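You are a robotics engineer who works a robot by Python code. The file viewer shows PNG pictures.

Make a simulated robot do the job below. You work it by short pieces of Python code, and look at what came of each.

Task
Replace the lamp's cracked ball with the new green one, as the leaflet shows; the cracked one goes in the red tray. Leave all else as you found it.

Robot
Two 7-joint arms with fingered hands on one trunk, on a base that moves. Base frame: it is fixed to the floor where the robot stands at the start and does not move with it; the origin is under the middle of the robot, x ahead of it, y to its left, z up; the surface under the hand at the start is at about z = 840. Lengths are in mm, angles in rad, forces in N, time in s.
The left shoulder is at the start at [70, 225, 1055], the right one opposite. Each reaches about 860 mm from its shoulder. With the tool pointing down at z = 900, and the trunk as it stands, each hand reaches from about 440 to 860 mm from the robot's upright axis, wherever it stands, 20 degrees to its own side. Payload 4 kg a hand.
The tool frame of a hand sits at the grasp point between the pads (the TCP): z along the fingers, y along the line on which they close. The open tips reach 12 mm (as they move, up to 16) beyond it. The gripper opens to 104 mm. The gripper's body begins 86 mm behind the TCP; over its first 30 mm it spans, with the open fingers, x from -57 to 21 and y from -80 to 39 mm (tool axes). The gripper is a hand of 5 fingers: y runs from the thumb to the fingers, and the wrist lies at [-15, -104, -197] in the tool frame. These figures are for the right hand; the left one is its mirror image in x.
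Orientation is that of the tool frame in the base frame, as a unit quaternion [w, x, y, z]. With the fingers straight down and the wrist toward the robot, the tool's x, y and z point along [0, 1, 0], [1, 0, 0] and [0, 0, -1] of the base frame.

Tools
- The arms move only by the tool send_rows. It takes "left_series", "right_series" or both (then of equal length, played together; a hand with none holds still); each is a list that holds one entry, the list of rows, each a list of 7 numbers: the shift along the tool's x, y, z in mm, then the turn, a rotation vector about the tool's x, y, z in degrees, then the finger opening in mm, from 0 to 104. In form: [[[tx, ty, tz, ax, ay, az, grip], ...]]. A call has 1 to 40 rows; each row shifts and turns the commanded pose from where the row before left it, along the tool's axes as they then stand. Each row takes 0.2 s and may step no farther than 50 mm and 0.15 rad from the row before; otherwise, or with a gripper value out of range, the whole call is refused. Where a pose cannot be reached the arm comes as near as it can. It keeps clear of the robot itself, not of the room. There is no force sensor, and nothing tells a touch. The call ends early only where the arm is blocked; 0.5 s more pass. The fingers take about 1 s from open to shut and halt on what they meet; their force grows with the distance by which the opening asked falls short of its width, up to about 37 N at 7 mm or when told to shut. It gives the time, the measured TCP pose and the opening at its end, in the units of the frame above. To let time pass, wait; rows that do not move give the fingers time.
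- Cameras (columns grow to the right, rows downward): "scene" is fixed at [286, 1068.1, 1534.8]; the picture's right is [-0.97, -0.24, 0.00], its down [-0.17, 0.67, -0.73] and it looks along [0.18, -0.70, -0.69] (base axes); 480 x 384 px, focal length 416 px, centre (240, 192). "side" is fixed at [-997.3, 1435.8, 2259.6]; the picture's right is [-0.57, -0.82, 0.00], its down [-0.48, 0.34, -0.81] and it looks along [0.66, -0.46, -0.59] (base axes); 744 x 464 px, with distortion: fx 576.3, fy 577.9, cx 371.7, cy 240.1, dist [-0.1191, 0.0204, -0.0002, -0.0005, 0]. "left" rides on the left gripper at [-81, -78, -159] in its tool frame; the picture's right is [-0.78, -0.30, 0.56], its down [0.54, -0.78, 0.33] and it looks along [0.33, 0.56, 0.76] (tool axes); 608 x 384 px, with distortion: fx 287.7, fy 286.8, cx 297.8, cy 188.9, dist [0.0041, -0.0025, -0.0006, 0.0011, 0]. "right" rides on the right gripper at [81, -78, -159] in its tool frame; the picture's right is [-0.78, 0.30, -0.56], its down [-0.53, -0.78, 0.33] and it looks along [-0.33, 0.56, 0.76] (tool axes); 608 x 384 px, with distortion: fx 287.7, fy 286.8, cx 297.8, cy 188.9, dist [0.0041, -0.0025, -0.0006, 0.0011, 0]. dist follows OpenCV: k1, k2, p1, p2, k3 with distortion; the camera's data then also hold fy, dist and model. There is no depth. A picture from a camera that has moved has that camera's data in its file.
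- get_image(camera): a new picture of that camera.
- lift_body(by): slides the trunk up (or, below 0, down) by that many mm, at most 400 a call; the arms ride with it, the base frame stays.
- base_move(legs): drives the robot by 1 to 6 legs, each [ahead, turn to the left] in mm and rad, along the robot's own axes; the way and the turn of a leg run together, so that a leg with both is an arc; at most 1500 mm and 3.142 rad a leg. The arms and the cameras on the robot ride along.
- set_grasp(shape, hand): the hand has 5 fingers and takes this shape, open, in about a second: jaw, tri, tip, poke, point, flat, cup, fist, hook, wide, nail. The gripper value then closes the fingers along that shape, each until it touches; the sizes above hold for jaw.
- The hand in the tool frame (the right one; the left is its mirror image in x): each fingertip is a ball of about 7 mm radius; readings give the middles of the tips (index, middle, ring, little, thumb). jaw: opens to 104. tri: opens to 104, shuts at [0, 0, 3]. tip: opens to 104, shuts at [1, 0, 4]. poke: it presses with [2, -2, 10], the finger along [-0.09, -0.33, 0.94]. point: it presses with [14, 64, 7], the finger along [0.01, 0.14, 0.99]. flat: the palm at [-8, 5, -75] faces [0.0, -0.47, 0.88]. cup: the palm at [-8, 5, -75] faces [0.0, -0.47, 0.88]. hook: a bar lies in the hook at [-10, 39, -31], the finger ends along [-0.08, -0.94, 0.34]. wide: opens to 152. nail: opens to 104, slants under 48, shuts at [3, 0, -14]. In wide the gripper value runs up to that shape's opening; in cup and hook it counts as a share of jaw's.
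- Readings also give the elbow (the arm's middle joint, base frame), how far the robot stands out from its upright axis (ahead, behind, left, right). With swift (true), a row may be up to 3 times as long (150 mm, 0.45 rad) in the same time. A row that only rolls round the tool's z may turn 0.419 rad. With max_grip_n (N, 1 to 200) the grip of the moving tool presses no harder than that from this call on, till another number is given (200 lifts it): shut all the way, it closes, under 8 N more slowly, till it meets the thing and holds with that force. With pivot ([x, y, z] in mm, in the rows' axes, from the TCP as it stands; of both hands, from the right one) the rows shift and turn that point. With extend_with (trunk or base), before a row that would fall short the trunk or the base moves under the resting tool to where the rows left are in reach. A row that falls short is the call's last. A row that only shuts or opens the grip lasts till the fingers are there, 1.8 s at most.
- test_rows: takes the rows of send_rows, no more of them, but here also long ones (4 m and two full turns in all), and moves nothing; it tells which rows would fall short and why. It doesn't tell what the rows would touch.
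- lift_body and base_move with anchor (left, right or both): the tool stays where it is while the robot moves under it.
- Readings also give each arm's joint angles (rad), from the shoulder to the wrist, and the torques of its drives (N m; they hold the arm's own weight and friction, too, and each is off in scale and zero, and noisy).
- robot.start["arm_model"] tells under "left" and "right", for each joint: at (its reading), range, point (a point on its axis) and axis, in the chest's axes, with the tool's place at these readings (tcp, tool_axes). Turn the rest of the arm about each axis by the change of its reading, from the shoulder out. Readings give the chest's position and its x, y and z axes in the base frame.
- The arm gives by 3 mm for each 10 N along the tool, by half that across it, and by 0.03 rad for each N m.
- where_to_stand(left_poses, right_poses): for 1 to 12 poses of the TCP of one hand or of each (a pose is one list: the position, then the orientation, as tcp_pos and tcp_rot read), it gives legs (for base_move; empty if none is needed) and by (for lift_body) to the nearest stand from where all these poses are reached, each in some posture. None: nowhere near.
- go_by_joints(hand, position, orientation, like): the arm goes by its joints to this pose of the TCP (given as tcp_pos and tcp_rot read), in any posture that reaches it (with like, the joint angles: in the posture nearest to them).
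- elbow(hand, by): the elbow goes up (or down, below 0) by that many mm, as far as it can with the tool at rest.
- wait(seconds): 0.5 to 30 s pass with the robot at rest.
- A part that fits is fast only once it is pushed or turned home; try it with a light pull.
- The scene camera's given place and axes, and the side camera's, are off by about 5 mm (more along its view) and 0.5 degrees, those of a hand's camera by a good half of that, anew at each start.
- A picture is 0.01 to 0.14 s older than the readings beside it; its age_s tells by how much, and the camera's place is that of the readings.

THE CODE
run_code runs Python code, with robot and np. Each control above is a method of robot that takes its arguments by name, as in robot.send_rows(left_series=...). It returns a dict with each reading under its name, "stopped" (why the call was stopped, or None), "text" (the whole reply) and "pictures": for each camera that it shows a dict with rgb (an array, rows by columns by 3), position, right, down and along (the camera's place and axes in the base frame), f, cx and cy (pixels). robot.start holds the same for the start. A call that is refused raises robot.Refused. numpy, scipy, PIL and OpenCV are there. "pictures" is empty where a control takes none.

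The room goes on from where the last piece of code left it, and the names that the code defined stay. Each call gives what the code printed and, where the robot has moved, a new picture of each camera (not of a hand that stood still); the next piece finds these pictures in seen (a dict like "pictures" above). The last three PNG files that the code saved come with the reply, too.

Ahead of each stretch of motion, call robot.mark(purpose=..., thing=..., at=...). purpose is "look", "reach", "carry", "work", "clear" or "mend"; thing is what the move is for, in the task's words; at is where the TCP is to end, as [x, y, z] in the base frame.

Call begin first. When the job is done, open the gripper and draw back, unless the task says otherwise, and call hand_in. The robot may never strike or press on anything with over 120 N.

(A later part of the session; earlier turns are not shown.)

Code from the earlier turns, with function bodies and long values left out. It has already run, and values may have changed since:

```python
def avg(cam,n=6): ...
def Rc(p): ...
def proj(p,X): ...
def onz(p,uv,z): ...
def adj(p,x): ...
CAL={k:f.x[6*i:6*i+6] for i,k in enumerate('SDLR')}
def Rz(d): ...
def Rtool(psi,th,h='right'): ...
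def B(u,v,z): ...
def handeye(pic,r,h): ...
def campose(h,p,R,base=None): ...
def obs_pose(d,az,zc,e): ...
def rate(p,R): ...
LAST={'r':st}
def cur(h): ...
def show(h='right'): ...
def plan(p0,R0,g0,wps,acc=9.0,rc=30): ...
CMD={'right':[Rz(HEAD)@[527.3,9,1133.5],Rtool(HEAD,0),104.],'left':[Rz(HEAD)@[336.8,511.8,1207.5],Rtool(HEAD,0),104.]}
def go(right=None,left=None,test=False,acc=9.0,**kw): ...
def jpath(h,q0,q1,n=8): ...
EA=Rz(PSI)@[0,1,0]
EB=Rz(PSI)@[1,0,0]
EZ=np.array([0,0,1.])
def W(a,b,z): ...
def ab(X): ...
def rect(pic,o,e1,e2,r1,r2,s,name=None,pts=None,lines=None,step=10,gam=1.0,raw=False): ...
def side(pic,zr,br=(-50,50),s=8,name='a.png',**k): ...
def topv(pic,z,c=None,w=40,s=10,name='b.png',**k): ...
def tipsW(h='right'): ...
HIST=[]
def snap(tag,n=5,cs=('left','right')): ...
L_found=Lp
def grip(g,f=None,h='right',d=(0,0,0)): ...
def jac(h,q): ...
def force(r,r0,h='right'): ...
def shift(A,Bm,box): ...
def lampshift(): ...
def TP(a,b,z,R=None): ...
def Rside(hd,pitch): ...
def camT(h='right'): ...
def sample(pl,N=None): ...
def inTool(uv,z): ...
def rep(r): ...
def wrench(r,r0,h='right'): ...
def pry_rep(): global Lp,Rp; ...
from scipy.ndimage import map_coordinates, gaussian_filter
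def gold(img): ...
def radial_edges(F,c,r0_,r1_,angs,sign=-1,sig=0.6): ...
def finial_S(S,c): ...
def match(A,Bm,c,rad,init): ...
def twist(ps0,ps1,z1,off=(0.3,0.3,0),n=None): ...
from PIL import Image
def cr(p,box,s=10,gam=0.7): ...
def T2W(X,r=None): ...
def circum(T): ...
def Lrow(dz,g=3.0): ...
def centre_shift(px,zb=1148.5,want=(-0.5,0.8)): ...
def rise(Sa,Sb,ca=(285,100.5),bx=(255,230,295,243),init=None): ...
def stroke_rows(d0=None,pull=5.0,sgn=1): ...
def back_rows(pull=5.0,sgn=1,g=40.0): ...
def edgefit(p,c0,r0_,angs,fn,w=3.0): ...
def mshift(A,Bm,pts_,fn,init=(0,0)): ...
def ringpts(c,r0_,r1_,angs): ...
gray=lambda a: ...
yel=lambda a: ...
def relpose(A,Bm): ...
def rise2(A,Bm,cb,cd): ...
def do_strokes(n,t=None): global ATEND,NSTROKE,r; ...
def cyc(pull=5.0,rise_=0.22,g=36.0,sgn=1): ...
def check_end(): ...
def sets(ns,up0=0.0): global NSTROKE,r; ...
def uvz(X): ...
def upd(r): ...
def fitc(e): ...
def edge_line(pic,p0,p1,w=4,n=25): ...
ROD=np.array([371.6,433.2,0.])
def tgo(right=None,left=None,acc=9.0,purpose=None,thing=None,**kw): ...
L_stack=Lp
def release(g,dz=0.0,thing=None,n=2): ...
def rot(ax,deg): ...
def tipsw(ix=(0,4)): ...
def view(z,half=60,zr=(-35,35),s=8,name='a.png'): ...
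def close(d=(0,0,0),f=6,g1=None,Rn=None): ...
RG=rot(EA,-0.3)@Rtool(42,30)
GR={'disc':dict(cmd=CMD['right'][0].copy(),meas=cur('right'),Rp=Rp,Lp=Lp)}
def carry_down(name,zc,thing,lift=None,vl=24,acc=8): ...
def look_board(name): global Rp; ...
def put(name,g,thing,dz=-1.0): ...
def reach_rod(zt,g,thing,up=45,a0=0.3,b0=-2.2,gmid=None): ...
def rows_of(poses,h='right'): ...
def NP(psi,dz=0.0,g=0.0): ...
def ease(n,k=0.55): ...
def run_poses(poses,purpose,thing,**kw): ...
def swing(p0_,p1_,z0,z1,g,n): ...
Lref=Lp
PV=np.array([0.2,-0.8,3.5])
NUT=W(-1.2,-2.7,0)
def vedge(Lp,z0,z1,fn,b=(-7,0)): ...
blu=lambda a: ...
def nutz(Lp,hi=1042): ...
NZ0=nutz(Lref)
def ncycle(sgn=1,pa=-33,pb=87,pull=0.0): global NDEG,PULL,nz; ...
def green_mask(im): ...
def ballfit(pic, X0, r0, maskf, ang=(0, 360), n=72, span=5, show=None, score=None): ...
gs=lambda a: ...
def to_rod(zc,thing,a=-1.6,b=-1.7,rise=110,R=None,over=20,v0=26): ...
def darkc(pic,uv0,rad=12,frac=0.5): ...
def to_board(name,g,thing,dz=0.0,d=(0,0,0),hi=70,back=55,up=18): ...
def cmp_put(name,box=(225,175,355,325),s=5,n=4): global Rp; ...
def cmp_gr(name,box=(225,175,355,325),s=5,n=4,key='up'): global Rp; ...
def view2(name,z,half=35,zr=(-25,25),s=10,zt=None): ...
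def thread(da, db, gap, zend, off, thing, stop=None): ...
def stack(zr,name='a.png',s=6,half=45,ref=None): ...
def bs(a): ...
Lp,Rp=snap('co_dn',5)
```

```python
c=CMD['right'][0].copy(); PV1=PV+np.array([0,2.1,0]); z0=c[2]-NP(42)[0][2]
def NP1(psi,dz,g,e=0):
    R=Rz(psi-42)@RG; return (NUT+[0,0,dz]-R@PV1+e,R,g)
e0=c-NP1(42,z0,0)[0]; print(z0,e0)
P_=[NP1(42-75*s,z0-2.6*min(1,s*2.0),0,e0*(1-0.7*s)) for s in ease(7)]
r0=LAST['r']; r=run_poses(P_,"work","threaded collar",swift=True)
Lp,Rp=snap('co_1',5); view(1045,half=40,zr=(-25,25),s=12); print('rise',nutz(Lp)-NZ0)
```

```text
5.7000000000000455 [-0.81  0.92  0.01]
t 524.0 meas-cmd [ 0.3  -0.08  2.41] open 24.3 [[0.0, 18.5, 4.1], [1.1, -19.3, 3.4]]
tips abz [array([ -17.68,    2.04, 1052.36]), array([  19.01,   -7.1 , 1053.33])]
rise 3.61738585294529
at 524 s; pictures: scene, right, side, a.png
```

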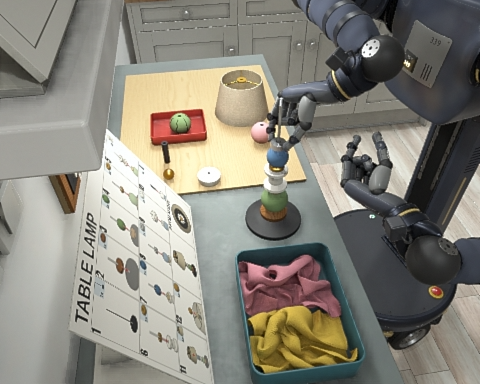

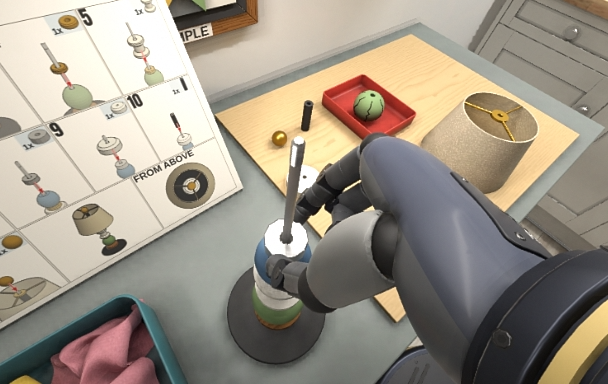

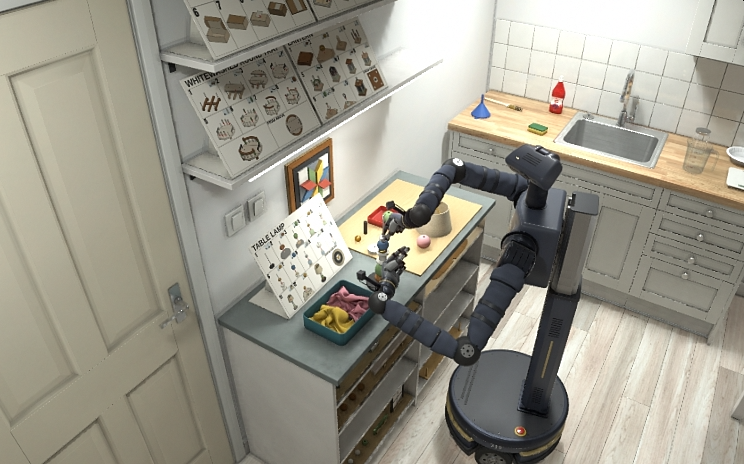

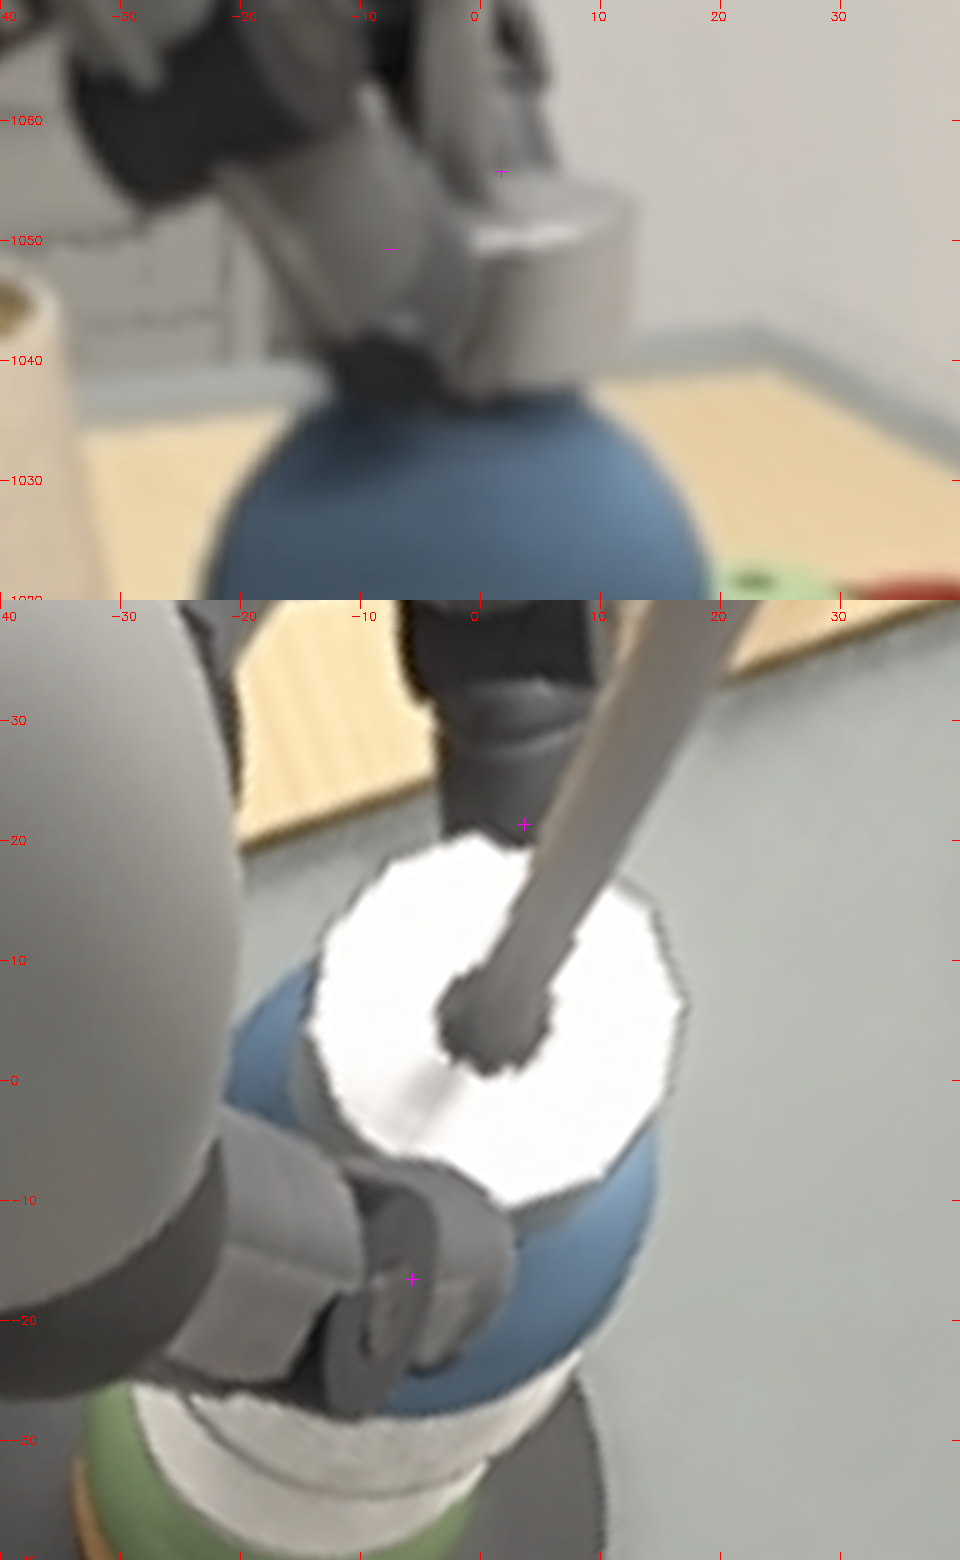

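```python
nz=3.7; NDEG=-75.0; L_c1=Lp
P_=ncycle(-1,pull=-1.0)+ncycle(-1,pull=-1.0)
r=run_poses(P_,"work","threaded collar",swift=True,max_grip_n=10)
Lp,Rp=snap('co_2',5); print('rise',nutz(Lp)-NZ0,NDEG,nz)
Image.fromarray(np.hstack([side(q,(1015,1065),(-25,25),10,None,gam=0.75) for q in (Lref,L_c1,Lp)])).save('a.png')
```

```text
t 534.0 meas-cmd [ 0.89 -0.46  1.8 ] open 23.7 [[0.6, 17.3, 4.0], [0.6, -21.1, 2.6]]
rise 2.9123722106928653 -315.0 3.1000000000000005
at 534 s; pictures: scene, side, a.png
```

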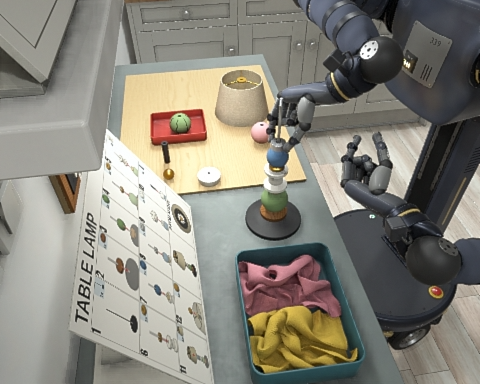

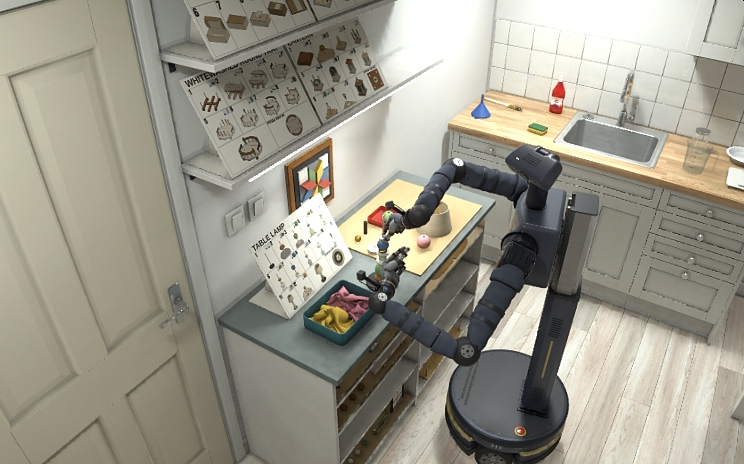

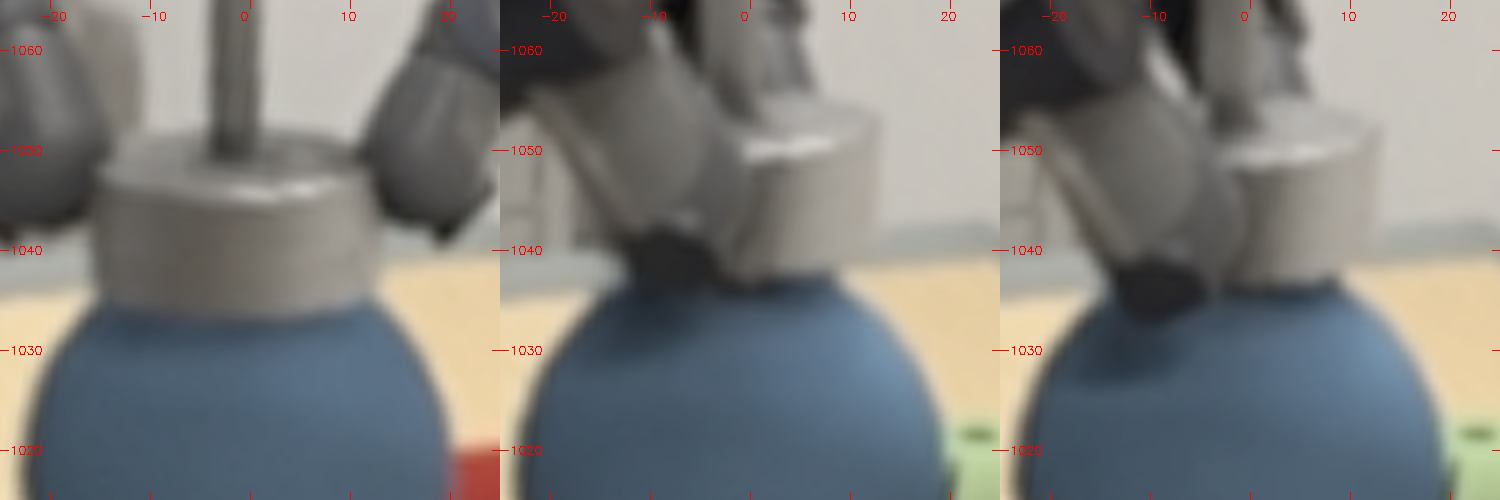

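```python
def nuttop(L_):
    a,u,v=rect(L_,ROD,EB,EZ,(1,7),(1042,1053),10,raw=True); pr=gaussian_filter(a.astype(float).sum(2).mean(1),3); g=np.gradient(pr)
    g=np.maximum(-g,0); g=np.maximum(g-0.6*g.max(),0); return (g*v).sum()/g.sum()-vedge(L_,980,988.5,blu)
T0=nuttop(Lref); print(nuttop(L_c1)-T0,nuttop(Lp)-T0)
def basepic(L_): return rect(L_,W(0,0,870),EB,-EA,(-45,45),(-45,10),6,None,gam=0.7)
L_b0=Lp; S_b0=avg('scene',4)
for k in range(3):
    P_=ncycle(-1,pull=-0.7)+ncycle(-1,pull=-0.7); nz-=0.04
    r=run_poses(P_,"work","threaded collar",swift=True,max_grip_n=10)
    Lp,Rp=snap('co_n',5); h=nuttop(Lp)-T0; sb=shift(S_b0,avg('scene',3),(255,230,295,243))[:2]
    print('rise',round(h,2),round(nutz(Lp)-NZ0,2),NDEG,round(nz,2),'base px',sb)
    if np.abs(sb).max()>0.6 or h<0.7: break
Image.fromarray(np.vstack([np.hstack([side(q,(1015,1065),(-27,27),10,None,gam=0.75) for q in (Lref,Lp)]),np.hstack([basepic(L_b0),basepic(Lp)])])).save('a.png')
```

```text
1.0372026174700295 0.1621241099924191
t 544.9 meas-cmd [-0.91 -0.86  1.9 ] open 24.1 [[-0.6, 16.8, 2.9], [-2.6, -20.0, 2.3]]
rise -0.65 2.66 -555.0 2.46 base px [-0.03 -0.02]
at 545 s; pictures: scene, side, a.png
```

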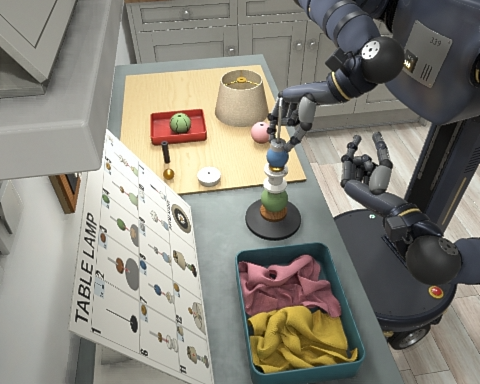

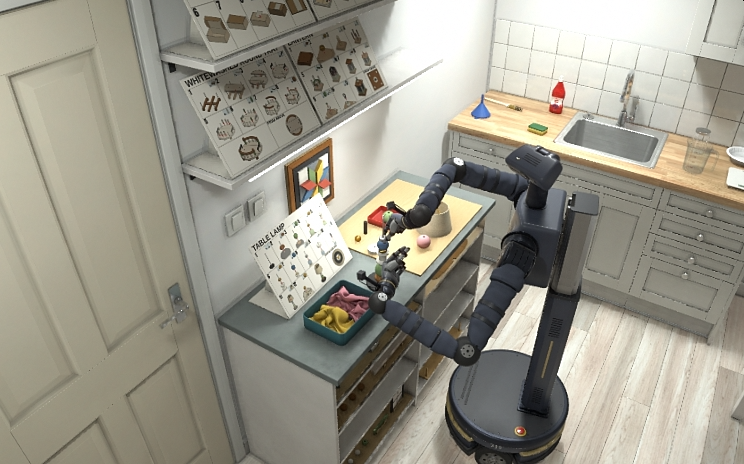

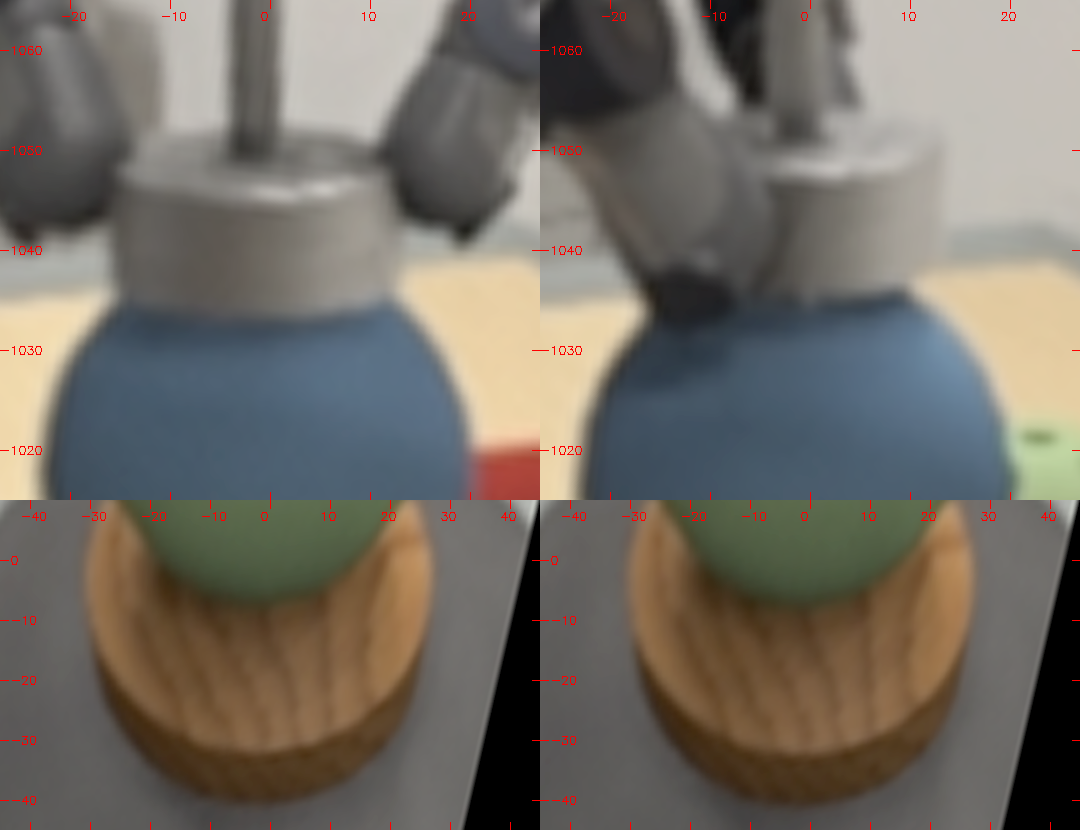

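```python
def nutbot(L_): return vedge(L_,1029,1040,lambda a:a.sum(2),b=(2,7))-vedge(L_,980,988.5,blu)
def nuthi(L_):
    a,u,v=rect(L_,ROD,EB,EZ,(1,6),(1043,1052),10,raw=True); pr=gaussian_filter(a.astype(float).sum(2).mean(1),3); g=np.maximum(-np.gradient(pr),0)
    j=np.argmax(pr); g[:j]=0; g=np.maximum(g-0.6*g.max(),0); return (g*v).sum()/g.sum()-vedge(L_,980,988.5,blu)
print([round(nuthi(q)-nuthi(Lref),2) for q in (L_c1,L_b0,Lp)],[round(nutbot(q)-nutbot(Lref),2) for q in (L_c1,L_b0,Lp)])
for k in range(2):
    P_=ncycle(-1,pull=-0.5)+ncycle(-1,pull=-0.5); nz-=0.02
    r=run_poses(P_,"work","threaded collar",swift=True,max_grip_n=10)
    Lp,Rp=snap('co_n',5); h=nuthi(Lp)-nuthi(Lref); sb=shift(S_b0,avg('scene',3),(255,230,295,243))[:2]
    print('rise',round(h,2),round(nutz(Lp)-NZ0,2),NDEG,round(nz,2),'base px',sb)
    if np.abs(sb).max()>0.6 or h<0.7: break
Image.fromarray(np.vstack([np.hstack([side(q,(1015,1065),(-27,27),10,None,gam=0.75) for q in (Lref,Lp)]),np.hstack([basepic(L_b0),basepic(Lp)])])).save('a.png')
```

```text
[np.float64(4.88), np.float64(4.0), np.float64(3.2)] [np.float64(4.64), np.float64(3.61), np.float64(2.87)]
t 556.8 meas-cmd [-0.21  0.04  1.84] open 26.1 [[1.0, 17.4, 3.7], [-1.7, -20.3, 1.5]]
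rise 2.19 2.32 -795.0 1.84 base px [-0.11 -0.08]
t 568.5 meas-cmd [-1.31 -0.96  2.76] open 25.4 [[1.6, 17.9, 2.5], [-1.0, -18.7, 3.8]]
rise 1.55 1.64 -1035.0 1.22 base px [-0.04  0.04]
at 568 s; pictures: scene, side, a.png
```

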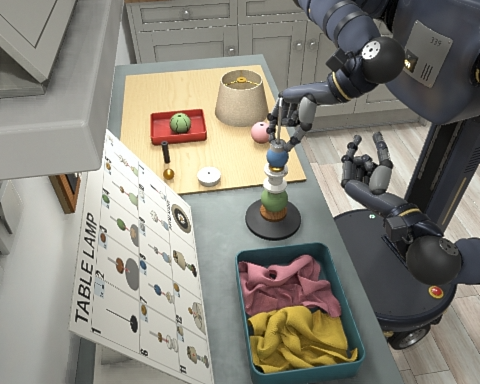

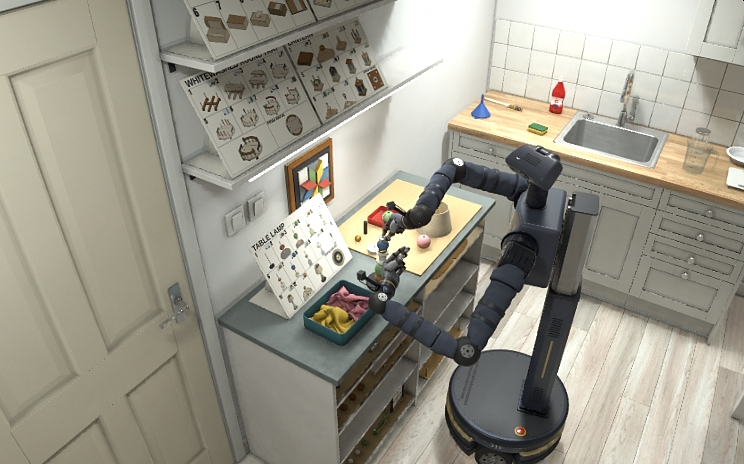

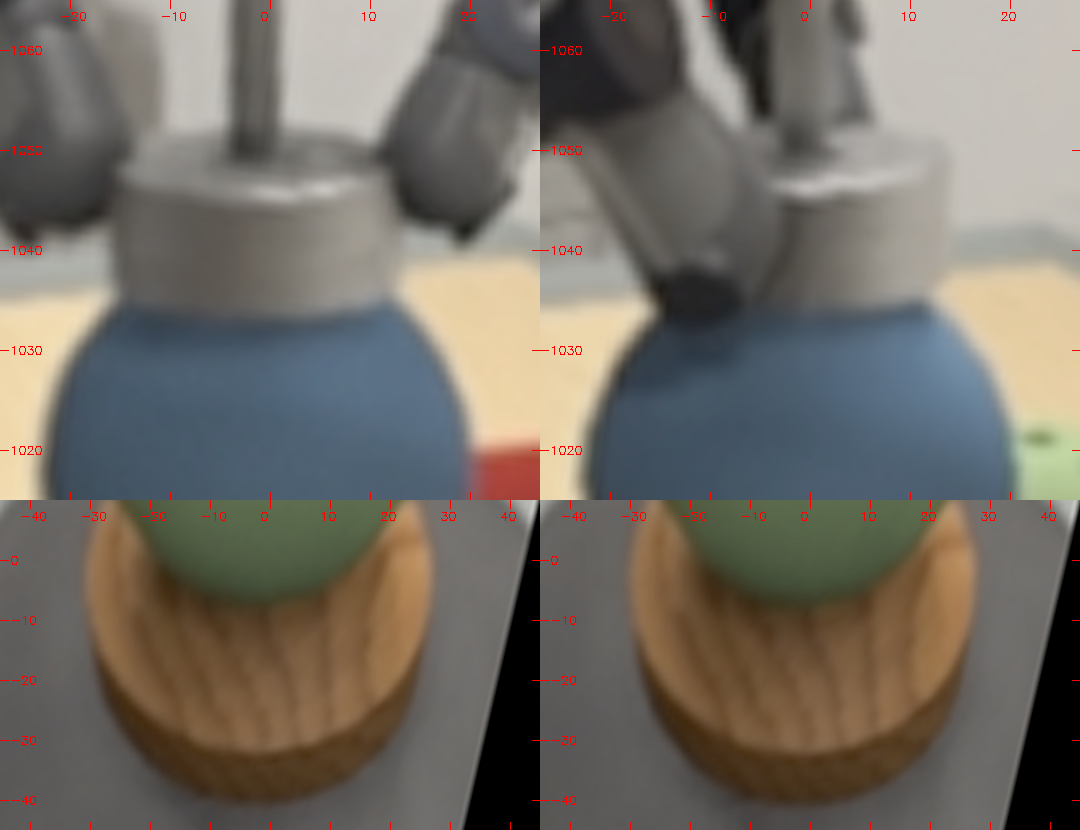

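```python
def woodrot(La,Lb):
    from scipy.ndimage import map_coordinates
    def ring(L_):
        t=np.radians(np.arange(-70,70,0.5)); rr=np.arange(19,28,0.5)
        X=W(0.5,-1.5,872)[None,None]+rr[:,None,None]*(np.cos(t)[None,:,None]*EA+np.sin(t)[None,:,None]*EB); uv=proj(L_,X.reshape(-1,3))
        im=L_['rgb'].astype(float).sum(2); a=map_coordinates(im,[uv[:,1],uv[:,0]],order=3).reshape(len(rr),len(t)); return a-gaussian_filter(a,(2,14))
    a,b=ring(La),ring(Lb); sc=[]
    for s in range(-120,121):
        x=a[:,max(0,-s):a.shape[1]-max(0,s)]; y=b[:,max(0,s):b.shape[1]-max(0,-s)]; sc.append((x*y).sum()/np.sqrt((x*x).sum()*(y*y).sum()))
    j=int(np.argmax(sc)); return (j-120)*0.5,round(sc[j],2)
def nreport(tag):
    global Lp,Rp
    Lp,Rp=snap(tag,5); sb=shift(S_b0,avg('scene',3),(255,230,295,243))[:2]
    print('rise',round(nuthi(Lp)-nuthi(Lref),2),round(nutz(Lp)-NZ0,2),NDEG,round(nz,2),'base px',sb,'wood rot',woodrot(L_b0,Lp))
    Image.fromarray(np.vstack([np.hstack([side(q,(1015,1065),(-27,27),10,None,gam=0.75) for q in (Lref,Lp)]),np.hstack([basepic(L_b0),basepic(Lp)])])).save('a.png')
print(woodrot(L_b0,Lp),woodrot(L_stack,Lp),woodrot(L_found,Lp))
P_=ncycle(-1,pull=-0.3)+ncycle(-1,pull=-0.3); r=run_poses(P_,"work","threaded collar",swift=True,max_grip_n=10); nreport('co_n')
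```

```text
(1.5, np.float64(0.95)) (-2.5, np.float64(0.89)) (-30.0, np.float64(0.53))
t 580.2 meas-cmd [-0.61  0.94  1.88] open 23.1 [[0.8, 17.0, 2.8], [0.7, -21.0, 3.2]]
rise 0.94 1.14 -1275.0 0.62 base px [0.01 0.04] wood rot (1.0, np.float64(0.94))
at 580 s; pictures: scene, side, a.png
```

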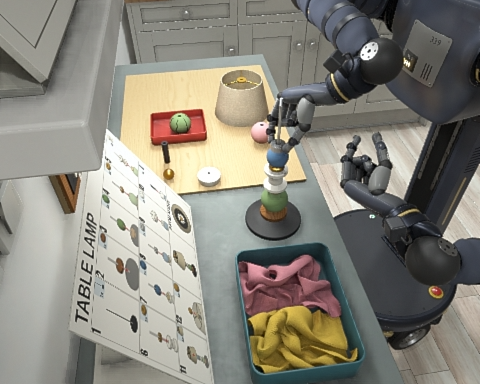

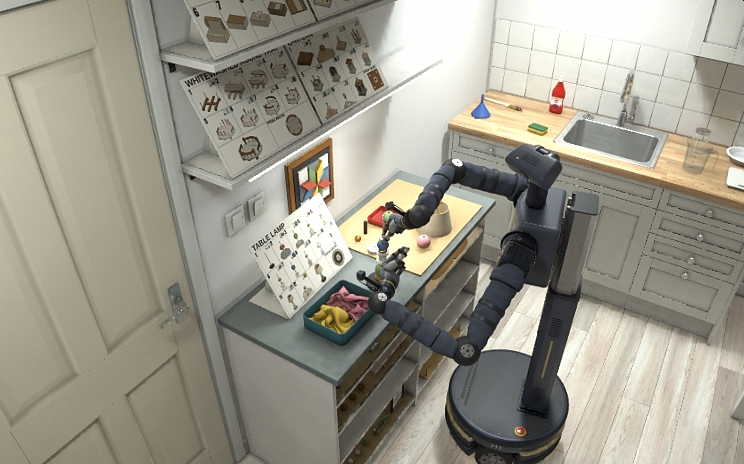

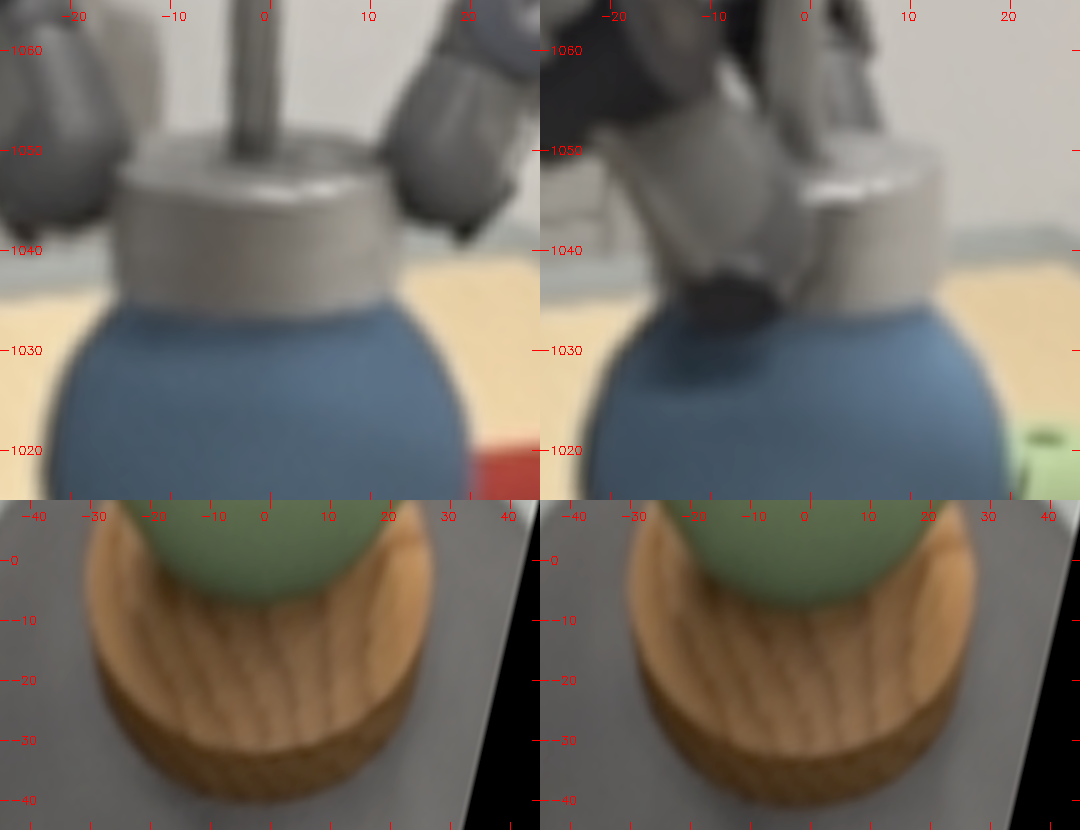

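```python
P_=ncycle(-1,pull=-0.2); r=run_poses(P_,"work","threaded collar",swift=True,max_grip_n=10); nreport('co_n')
```

```text
t 586.1 meas-cmd [-0.81  0.54  1.68] open 22.2 [[0.5, 18.0, 4.0], [-0.4, -19.1, 2.6]]
rise 0.27 1.02 -1395.0 0.32 base px [0.   0.04] wood rot (1.5, np.float64(0.97))
at 586 s; pictures: scene, side, a.png
```

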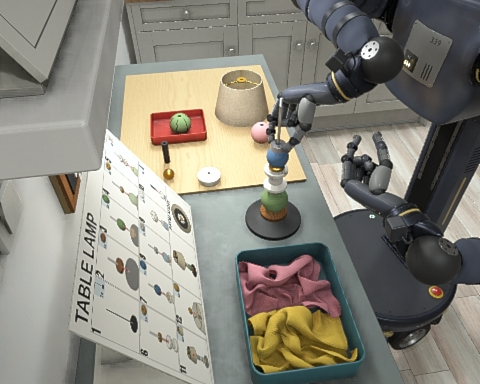

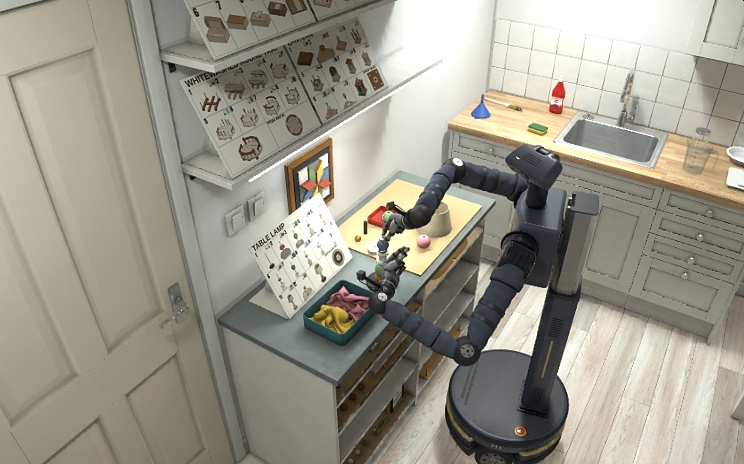

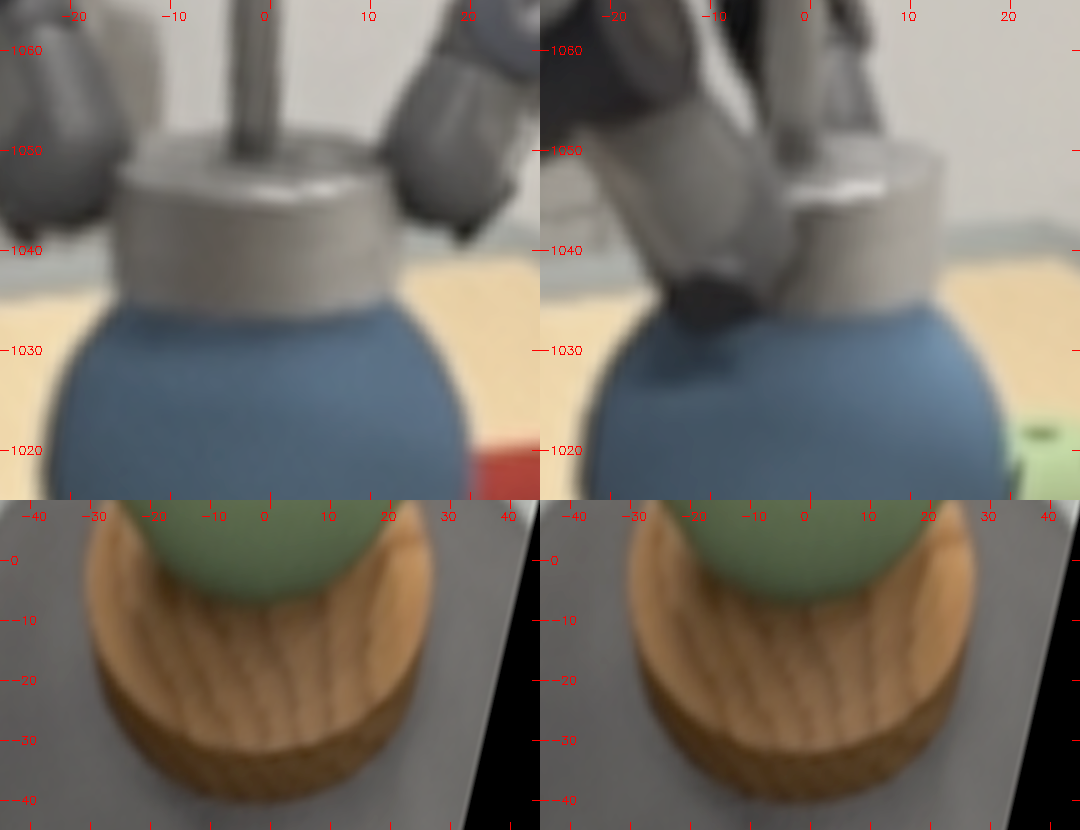

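```python
def nutphase(R_,z=1049.5):
    from scipy.ndimage import map_coordinates
    t=np.radians(np.arange(0,360,2.0)); rr=np.arange(11,19,0.1); h=cur('right')
    best=None
    im=R_['rgb'].astype(float).min(2)
    c0=W(0.3,-1.2,z)
    for it in range(3):
        X=c0[None,None]+rr[:,None,None]*(np.cos(t)[None,:,None]*np.array([1.,0,0])+np.sin(t)[None,:,None]*np.array([0,1.,0])); uv=proj(R_,X.reshape(-1,3))
        a=map_coordinates(im,[uv[:,1],uv[:,0]],order=1).reshape(len(rr),len(t)); g=-np.gradient(gaussian_filter(a,(3,0.5)),axis=0); j=g.argmax(0); r_=rr[j]; ok=g.max(0)>np.percentile(g.max(0),25)
        A=np.c_[np.ones_like(t),np.cos(t),np.sin(t),np.cos(2*t),np.sin(2*t),np.cos(12*t),np.sin(12*t)]
        for k in range(4):
            co=np.linalg.lstsq(A[ok],r_[ok],rcond=None)[0]; e=r_-A@co; ok=ok&(abs(e)<max(0.35,2*e[ok].std()))
        c0=c0+[co[1],co[2],0]
    return round(np.degrees(np.arctan2(co[6],co[5]))/12%30,1),round(np.hypot(co[5],co[6]),2),int(ok.sum())
def part_stroke(f=10,start=True,p0=87,steps=(47,7,-33)):
    global nz,NDEG
    if start:
        run_poses([NP(-33,nz+0.02,42)]+swing(-33,87,nz,nz,42,7)+[NP(87,nz+0.02,0),NP(87,nz,0)],"work","threaded collar",swift=True,max_grip_n=f)
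        print('phase',nutphase(adj(avg('right',3),CAL['R'])))
    for p1 in steps:
        r=run_poses(swing(p0,p1,nz,nz-0.1,0,4),"work","threaded collar",swift=True); nz-=0.1; NDEG-=p0-p1; p0=p1
        nreport('co_p'); ft=np.array(r['right_fingertips']); tw=ft[0,0]-ft[4,0]; wr=woodrot(L_b0,Lp)[0]; print('psi',p1,'twist',round(tw,1),'phase',nutphase(Rp))
        if tw>3.5 or abs(wr)>6: print('tight?'); break
    return p0
psn=part_stroke()
```

```text
t 590.5 meas-cmd [-0.36  1.32  1.78] open 24.1 [[-0.9, 19.5, 4.2], [-0.2, -19.5, 1.1]]
phase (np.float64(2.6), np.float64(0.25), 107)
t 591.8 meas-cmd [-0.24  0.94  1.28] open 23.8 [[-0.9, 19.5, 4.2], [-0.2, -19.5, 1.1]]
rise 0.4 0.74 -1435.0 0.22 base px [0.08 0.08] wood rot (-1.0, np.float64(0.92))
psi 47 twist -0.7 phase (np.float64(24.0), np.float64(0.22), 117)
t 592.9 meas-cmd [0.59 0.41 1.18] open 23.7 [[-0.9, 19.5, 4.2], [-0.2, -19.5, 1.1]]
rise 0.41 0.69 -1475.0 0.12 base px [0.04 0.06] wood rot (-1.0, np.float64(0.92))
psi 7 twist -0.7 phase (np.float64(15.0), np.float64(0.19), 117)
t 594.1 meas-cmd [-2.81 -1.36  1.68] open 24.4 [[0.3, 17.4, 3.8], [-1.4, -20.3, 1.8]]
rise 0.29 0.42 -1515.0 0.02 base px [-0.02  0.04] wood rot (0.0, np.float64(0.98))
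psi -33 twist 1.7 phase (np.float64(24.3), np.float64(0.26), 108)
at 594 s; pictures: scene, side, a.png
```

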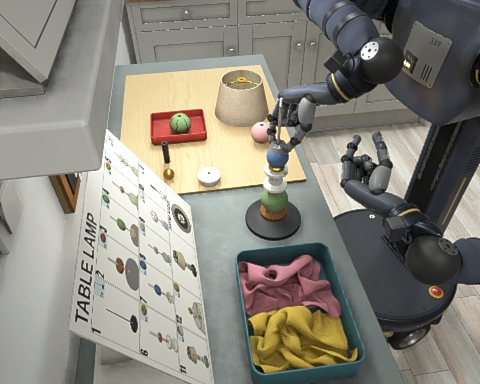

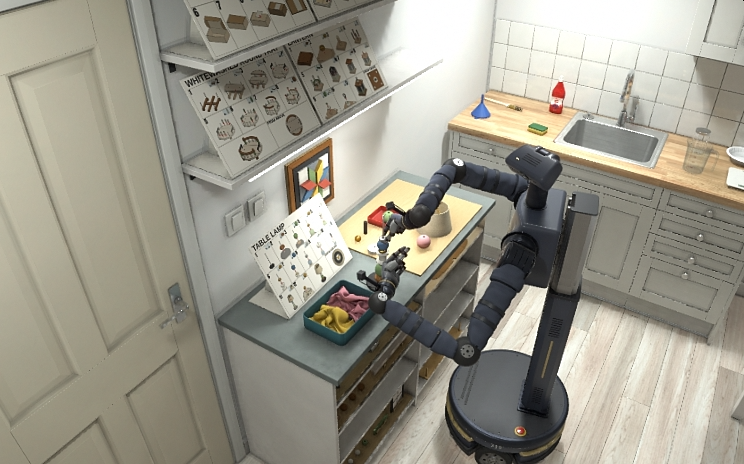

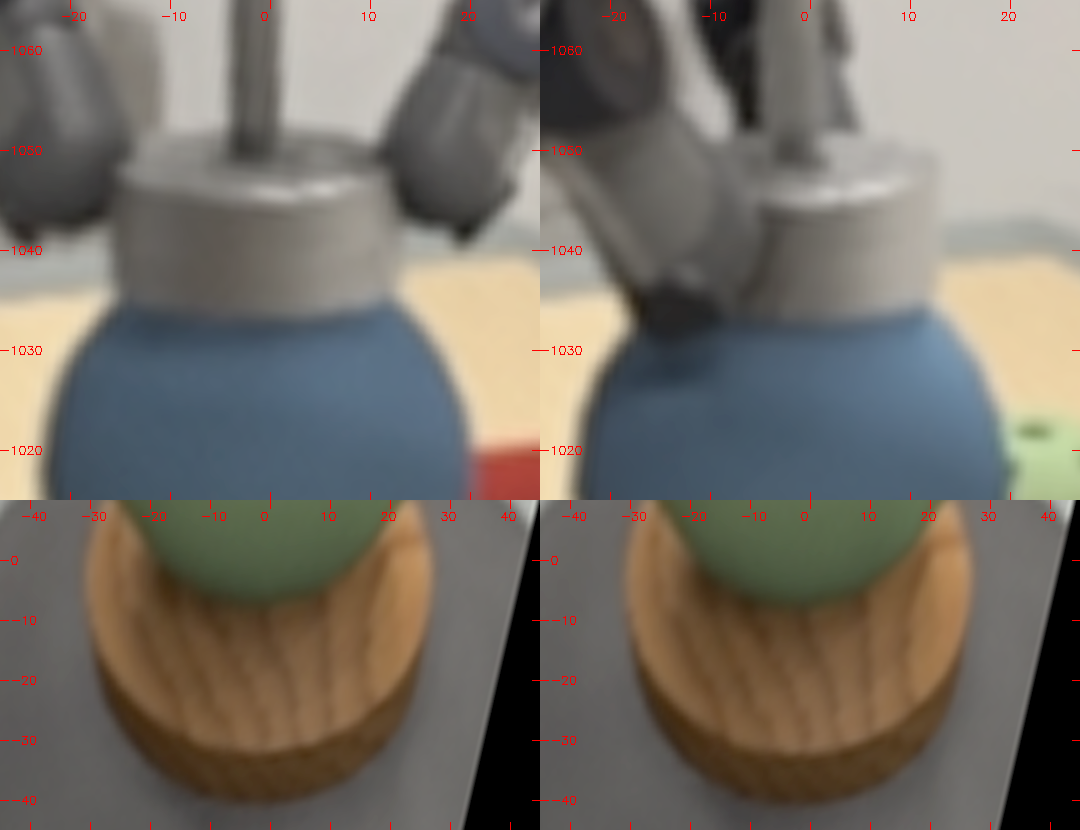

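```python
print('as found phase',[nutphase(adj(HIST[i]['right'],CAL['R'])) for i in (61,62,63,64)])
nz=0.2
run_poses([NP(-33,nz+0.02,42)]+swing(-33,87,nz,nz,42,7)+[NP(87,nz+0.02,0),NP(87,nz,0)],"work","threaded collar",swift=True,max_grip_n=12)
print('phase',nutphase(adj(avg('right',3),CAL['R'])))
psn=part_stroke(start=False,p0=87,steps=(67,))
```

```text
as found phase [(np.float64(24.3), np.float64(0.18), 131), (np.float64(23.4), np.float64(0.2), 116), (np.float64(24.7), np.float64(0.22), 110), (np.float64(24.6), np.float64(0.19), 134)]
t 598.3 meas-cmd [-2.06  1.12  1.1 ] open 22.4 [[-0.1, 18.3, 3.9], [0.0, -17.7, 2.9]]
phase (np.float64(25.7), np.float64(0.29), 106)
t 599.6 meas-cmd [-2.67  1.53  1.5 ] open 22.3 [[1.1, 18.8, 3.6], [-2.0, -17.6, 2.3]]
rise 0.27 0.53 -1535.0 0.1 base px [-0.04  0.06] wood rot (-0.5, np.float64(0.94))
psi 67 twist 3.1 phase (np.float64(10.9), np.float64(0.19), 115)
at 600 s; pictures: scene, right, side, a.png
```

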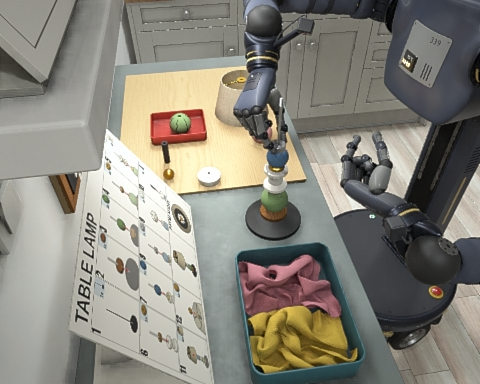

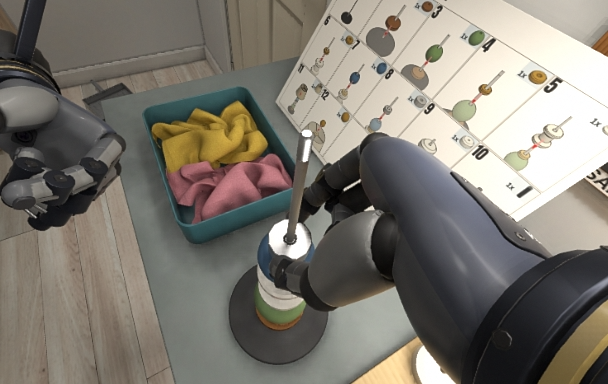

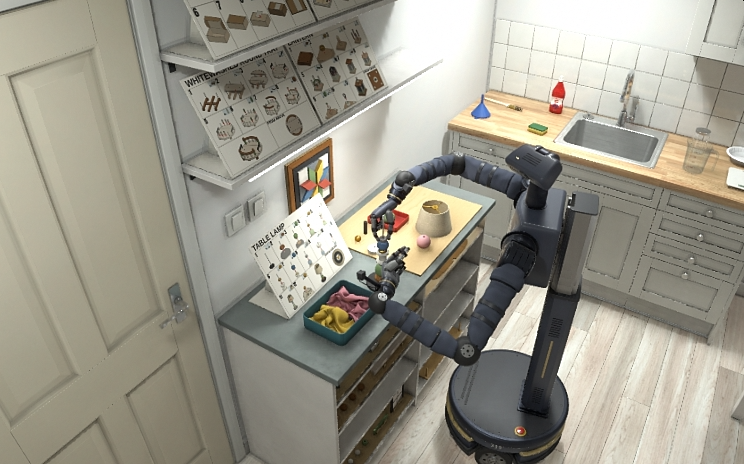

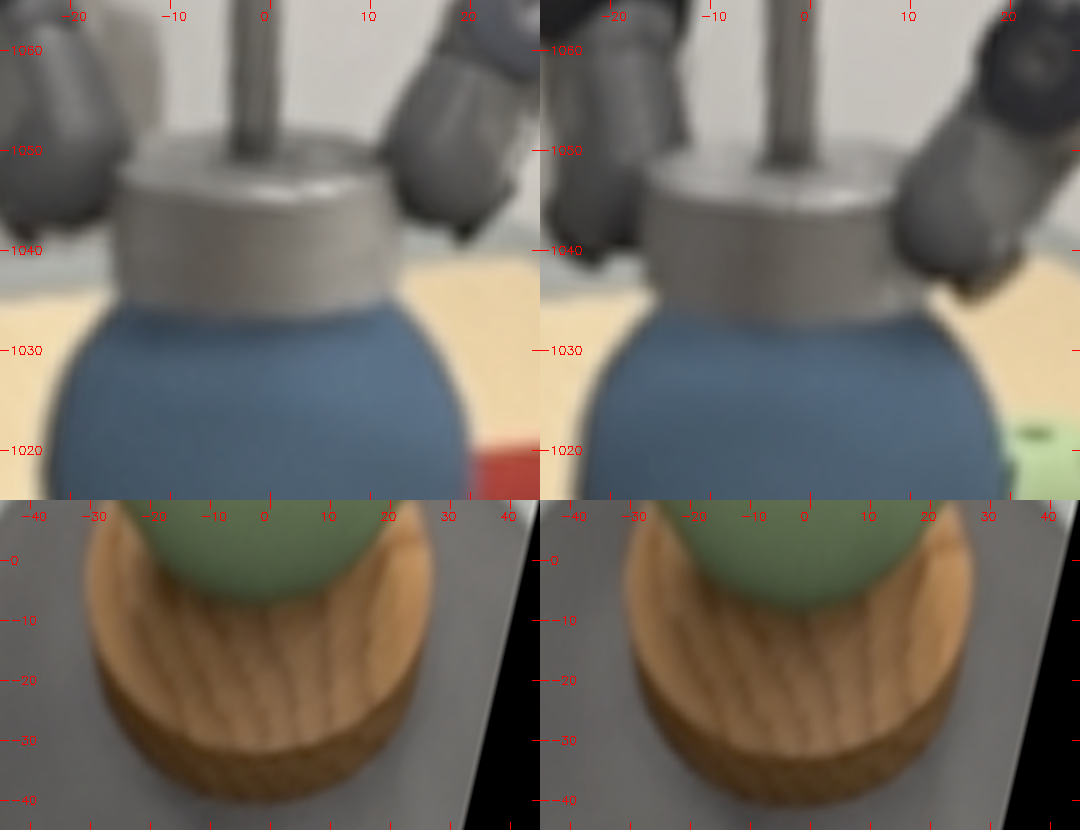

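```python
nz=0.2; psn=part_stroke(start=False,p0=67,steps=(47,))
```

```text
t 600.8 meas-cmd [-1.74  1.34  0.2 ] open 21.7 [[1.1, 18.8, 3.6], [-0.4, -17.7, 3.4]]
rise -0.04 0.42 -1555.0 0.1 base px [0.06 0.07] wood rot (1.5, np.float64(0.95))
psi 47 twist 1.5 phase (np.float64(21.7), np.float64(0.2), 113)
at 601 s; pictures: scene, right, side, a.png
```

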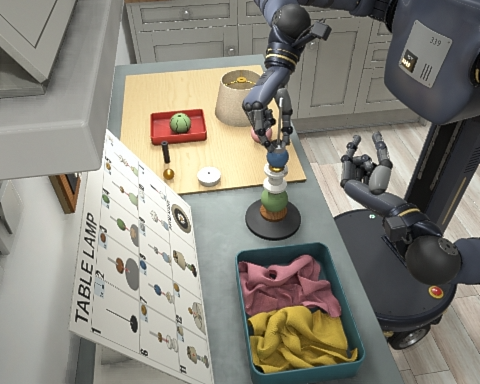

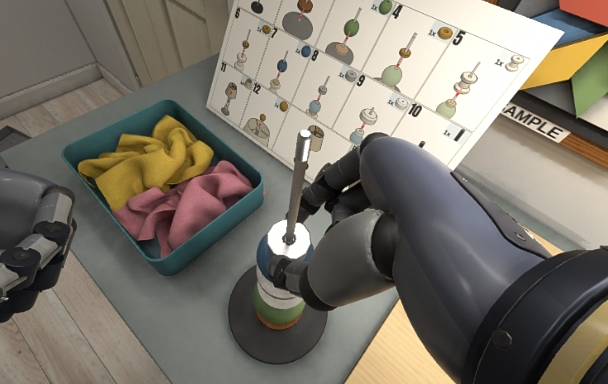

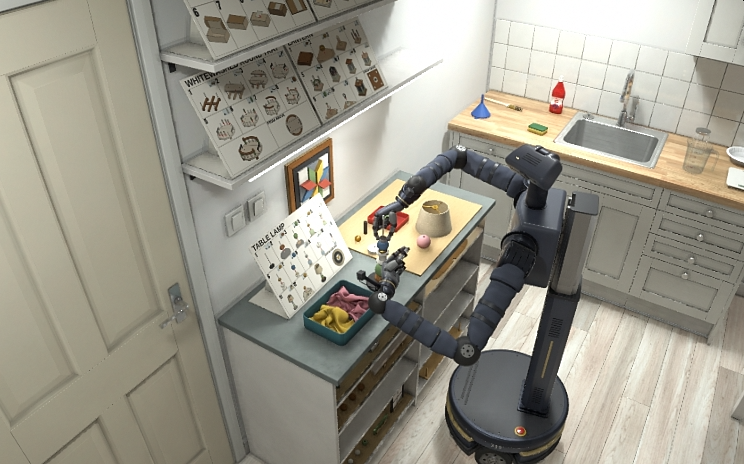

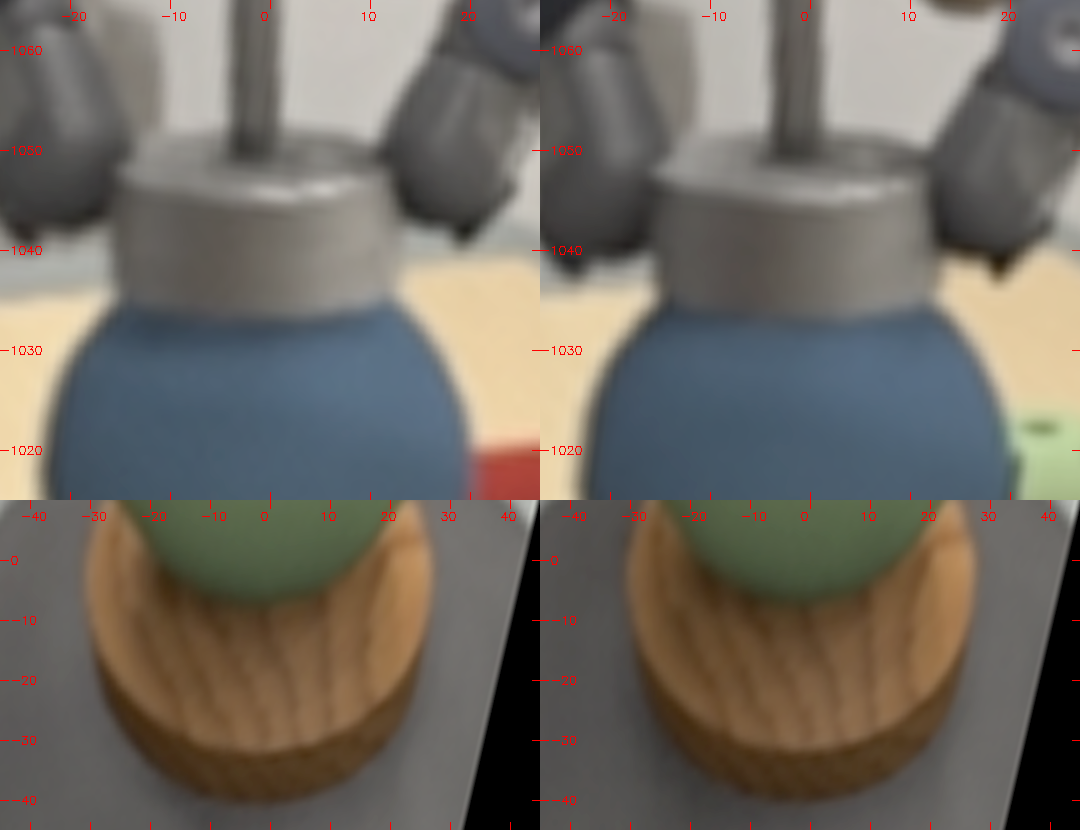

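```python
def snug(p0,steps):
    global nz,NDEG
    ph=nutphase(adj(avg('right',3),CAL['R']))[0]
    for p1 in steps:
        r=run_poses(swing(p0,p1,nz,nz,0,3),"work","threaded collar",swift=True); NDEG-=p0-p1
        nreport('co_p'); ft=np.array(r['right_fingertips']); tw=ft[0,0]-ft[4,0]; wr=woodrot(L_b0,Lp)[0]; ph2=nutphase(Rp)[0]
        turned=(ph-ph2+3)%30-3; print('psi',p1,'hand',p0-p1,'nut',round(turned,1),'twist',round(tw,1)); ph=ph2; lag=(p0-p1)-turned; p0=p1
        if lag>11 or abs(wr)>6: print('tight?'); break
    return p0
psn=snug(47,(27,7,-13,-33))
```

```text
t 601.7 meas-cmd [-1.57  1.86  0.  ] open 22.7 [[1.1, 18.8, 3.6], [-0.4, -17.7, 3.4]]
rise 4.55 0.5 -1575.0 0.1 base px [-0.06  0.07] wood rot (4.5, np.float64(0.8))
psi 27 hand 20 nut 18.1 twist 1.5
t 602.8 meas-cmd [2.49 0.01 0.7 ] open 22.9 [[0.2, 20.8, 3.8], [-0.4, -17.7, 3.4]]
rise -1.66 -0.31 -1595.0 0.1 base px [-2.01 -0.83] wood rot (6.0, np.float64(0.54))
psi 7 hand 20 nut 13.9 twist 0.6
t 603.8 meas-cmd [ 3.27 -0.15  2.3 ] open 22.3 [[0.2, 20.8, 3.8], [4.4, -14.7, 3.2]]
rise -2.03 -0.91 -1615.0 0.1 base px [-2.27 -2.88] wood rot (14.0, np.float64(0.2))
psi -13 hand 20 nut 8.2 twist -4.2
tight?
at 604 s; pictures: scene, right, side, a.png
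```

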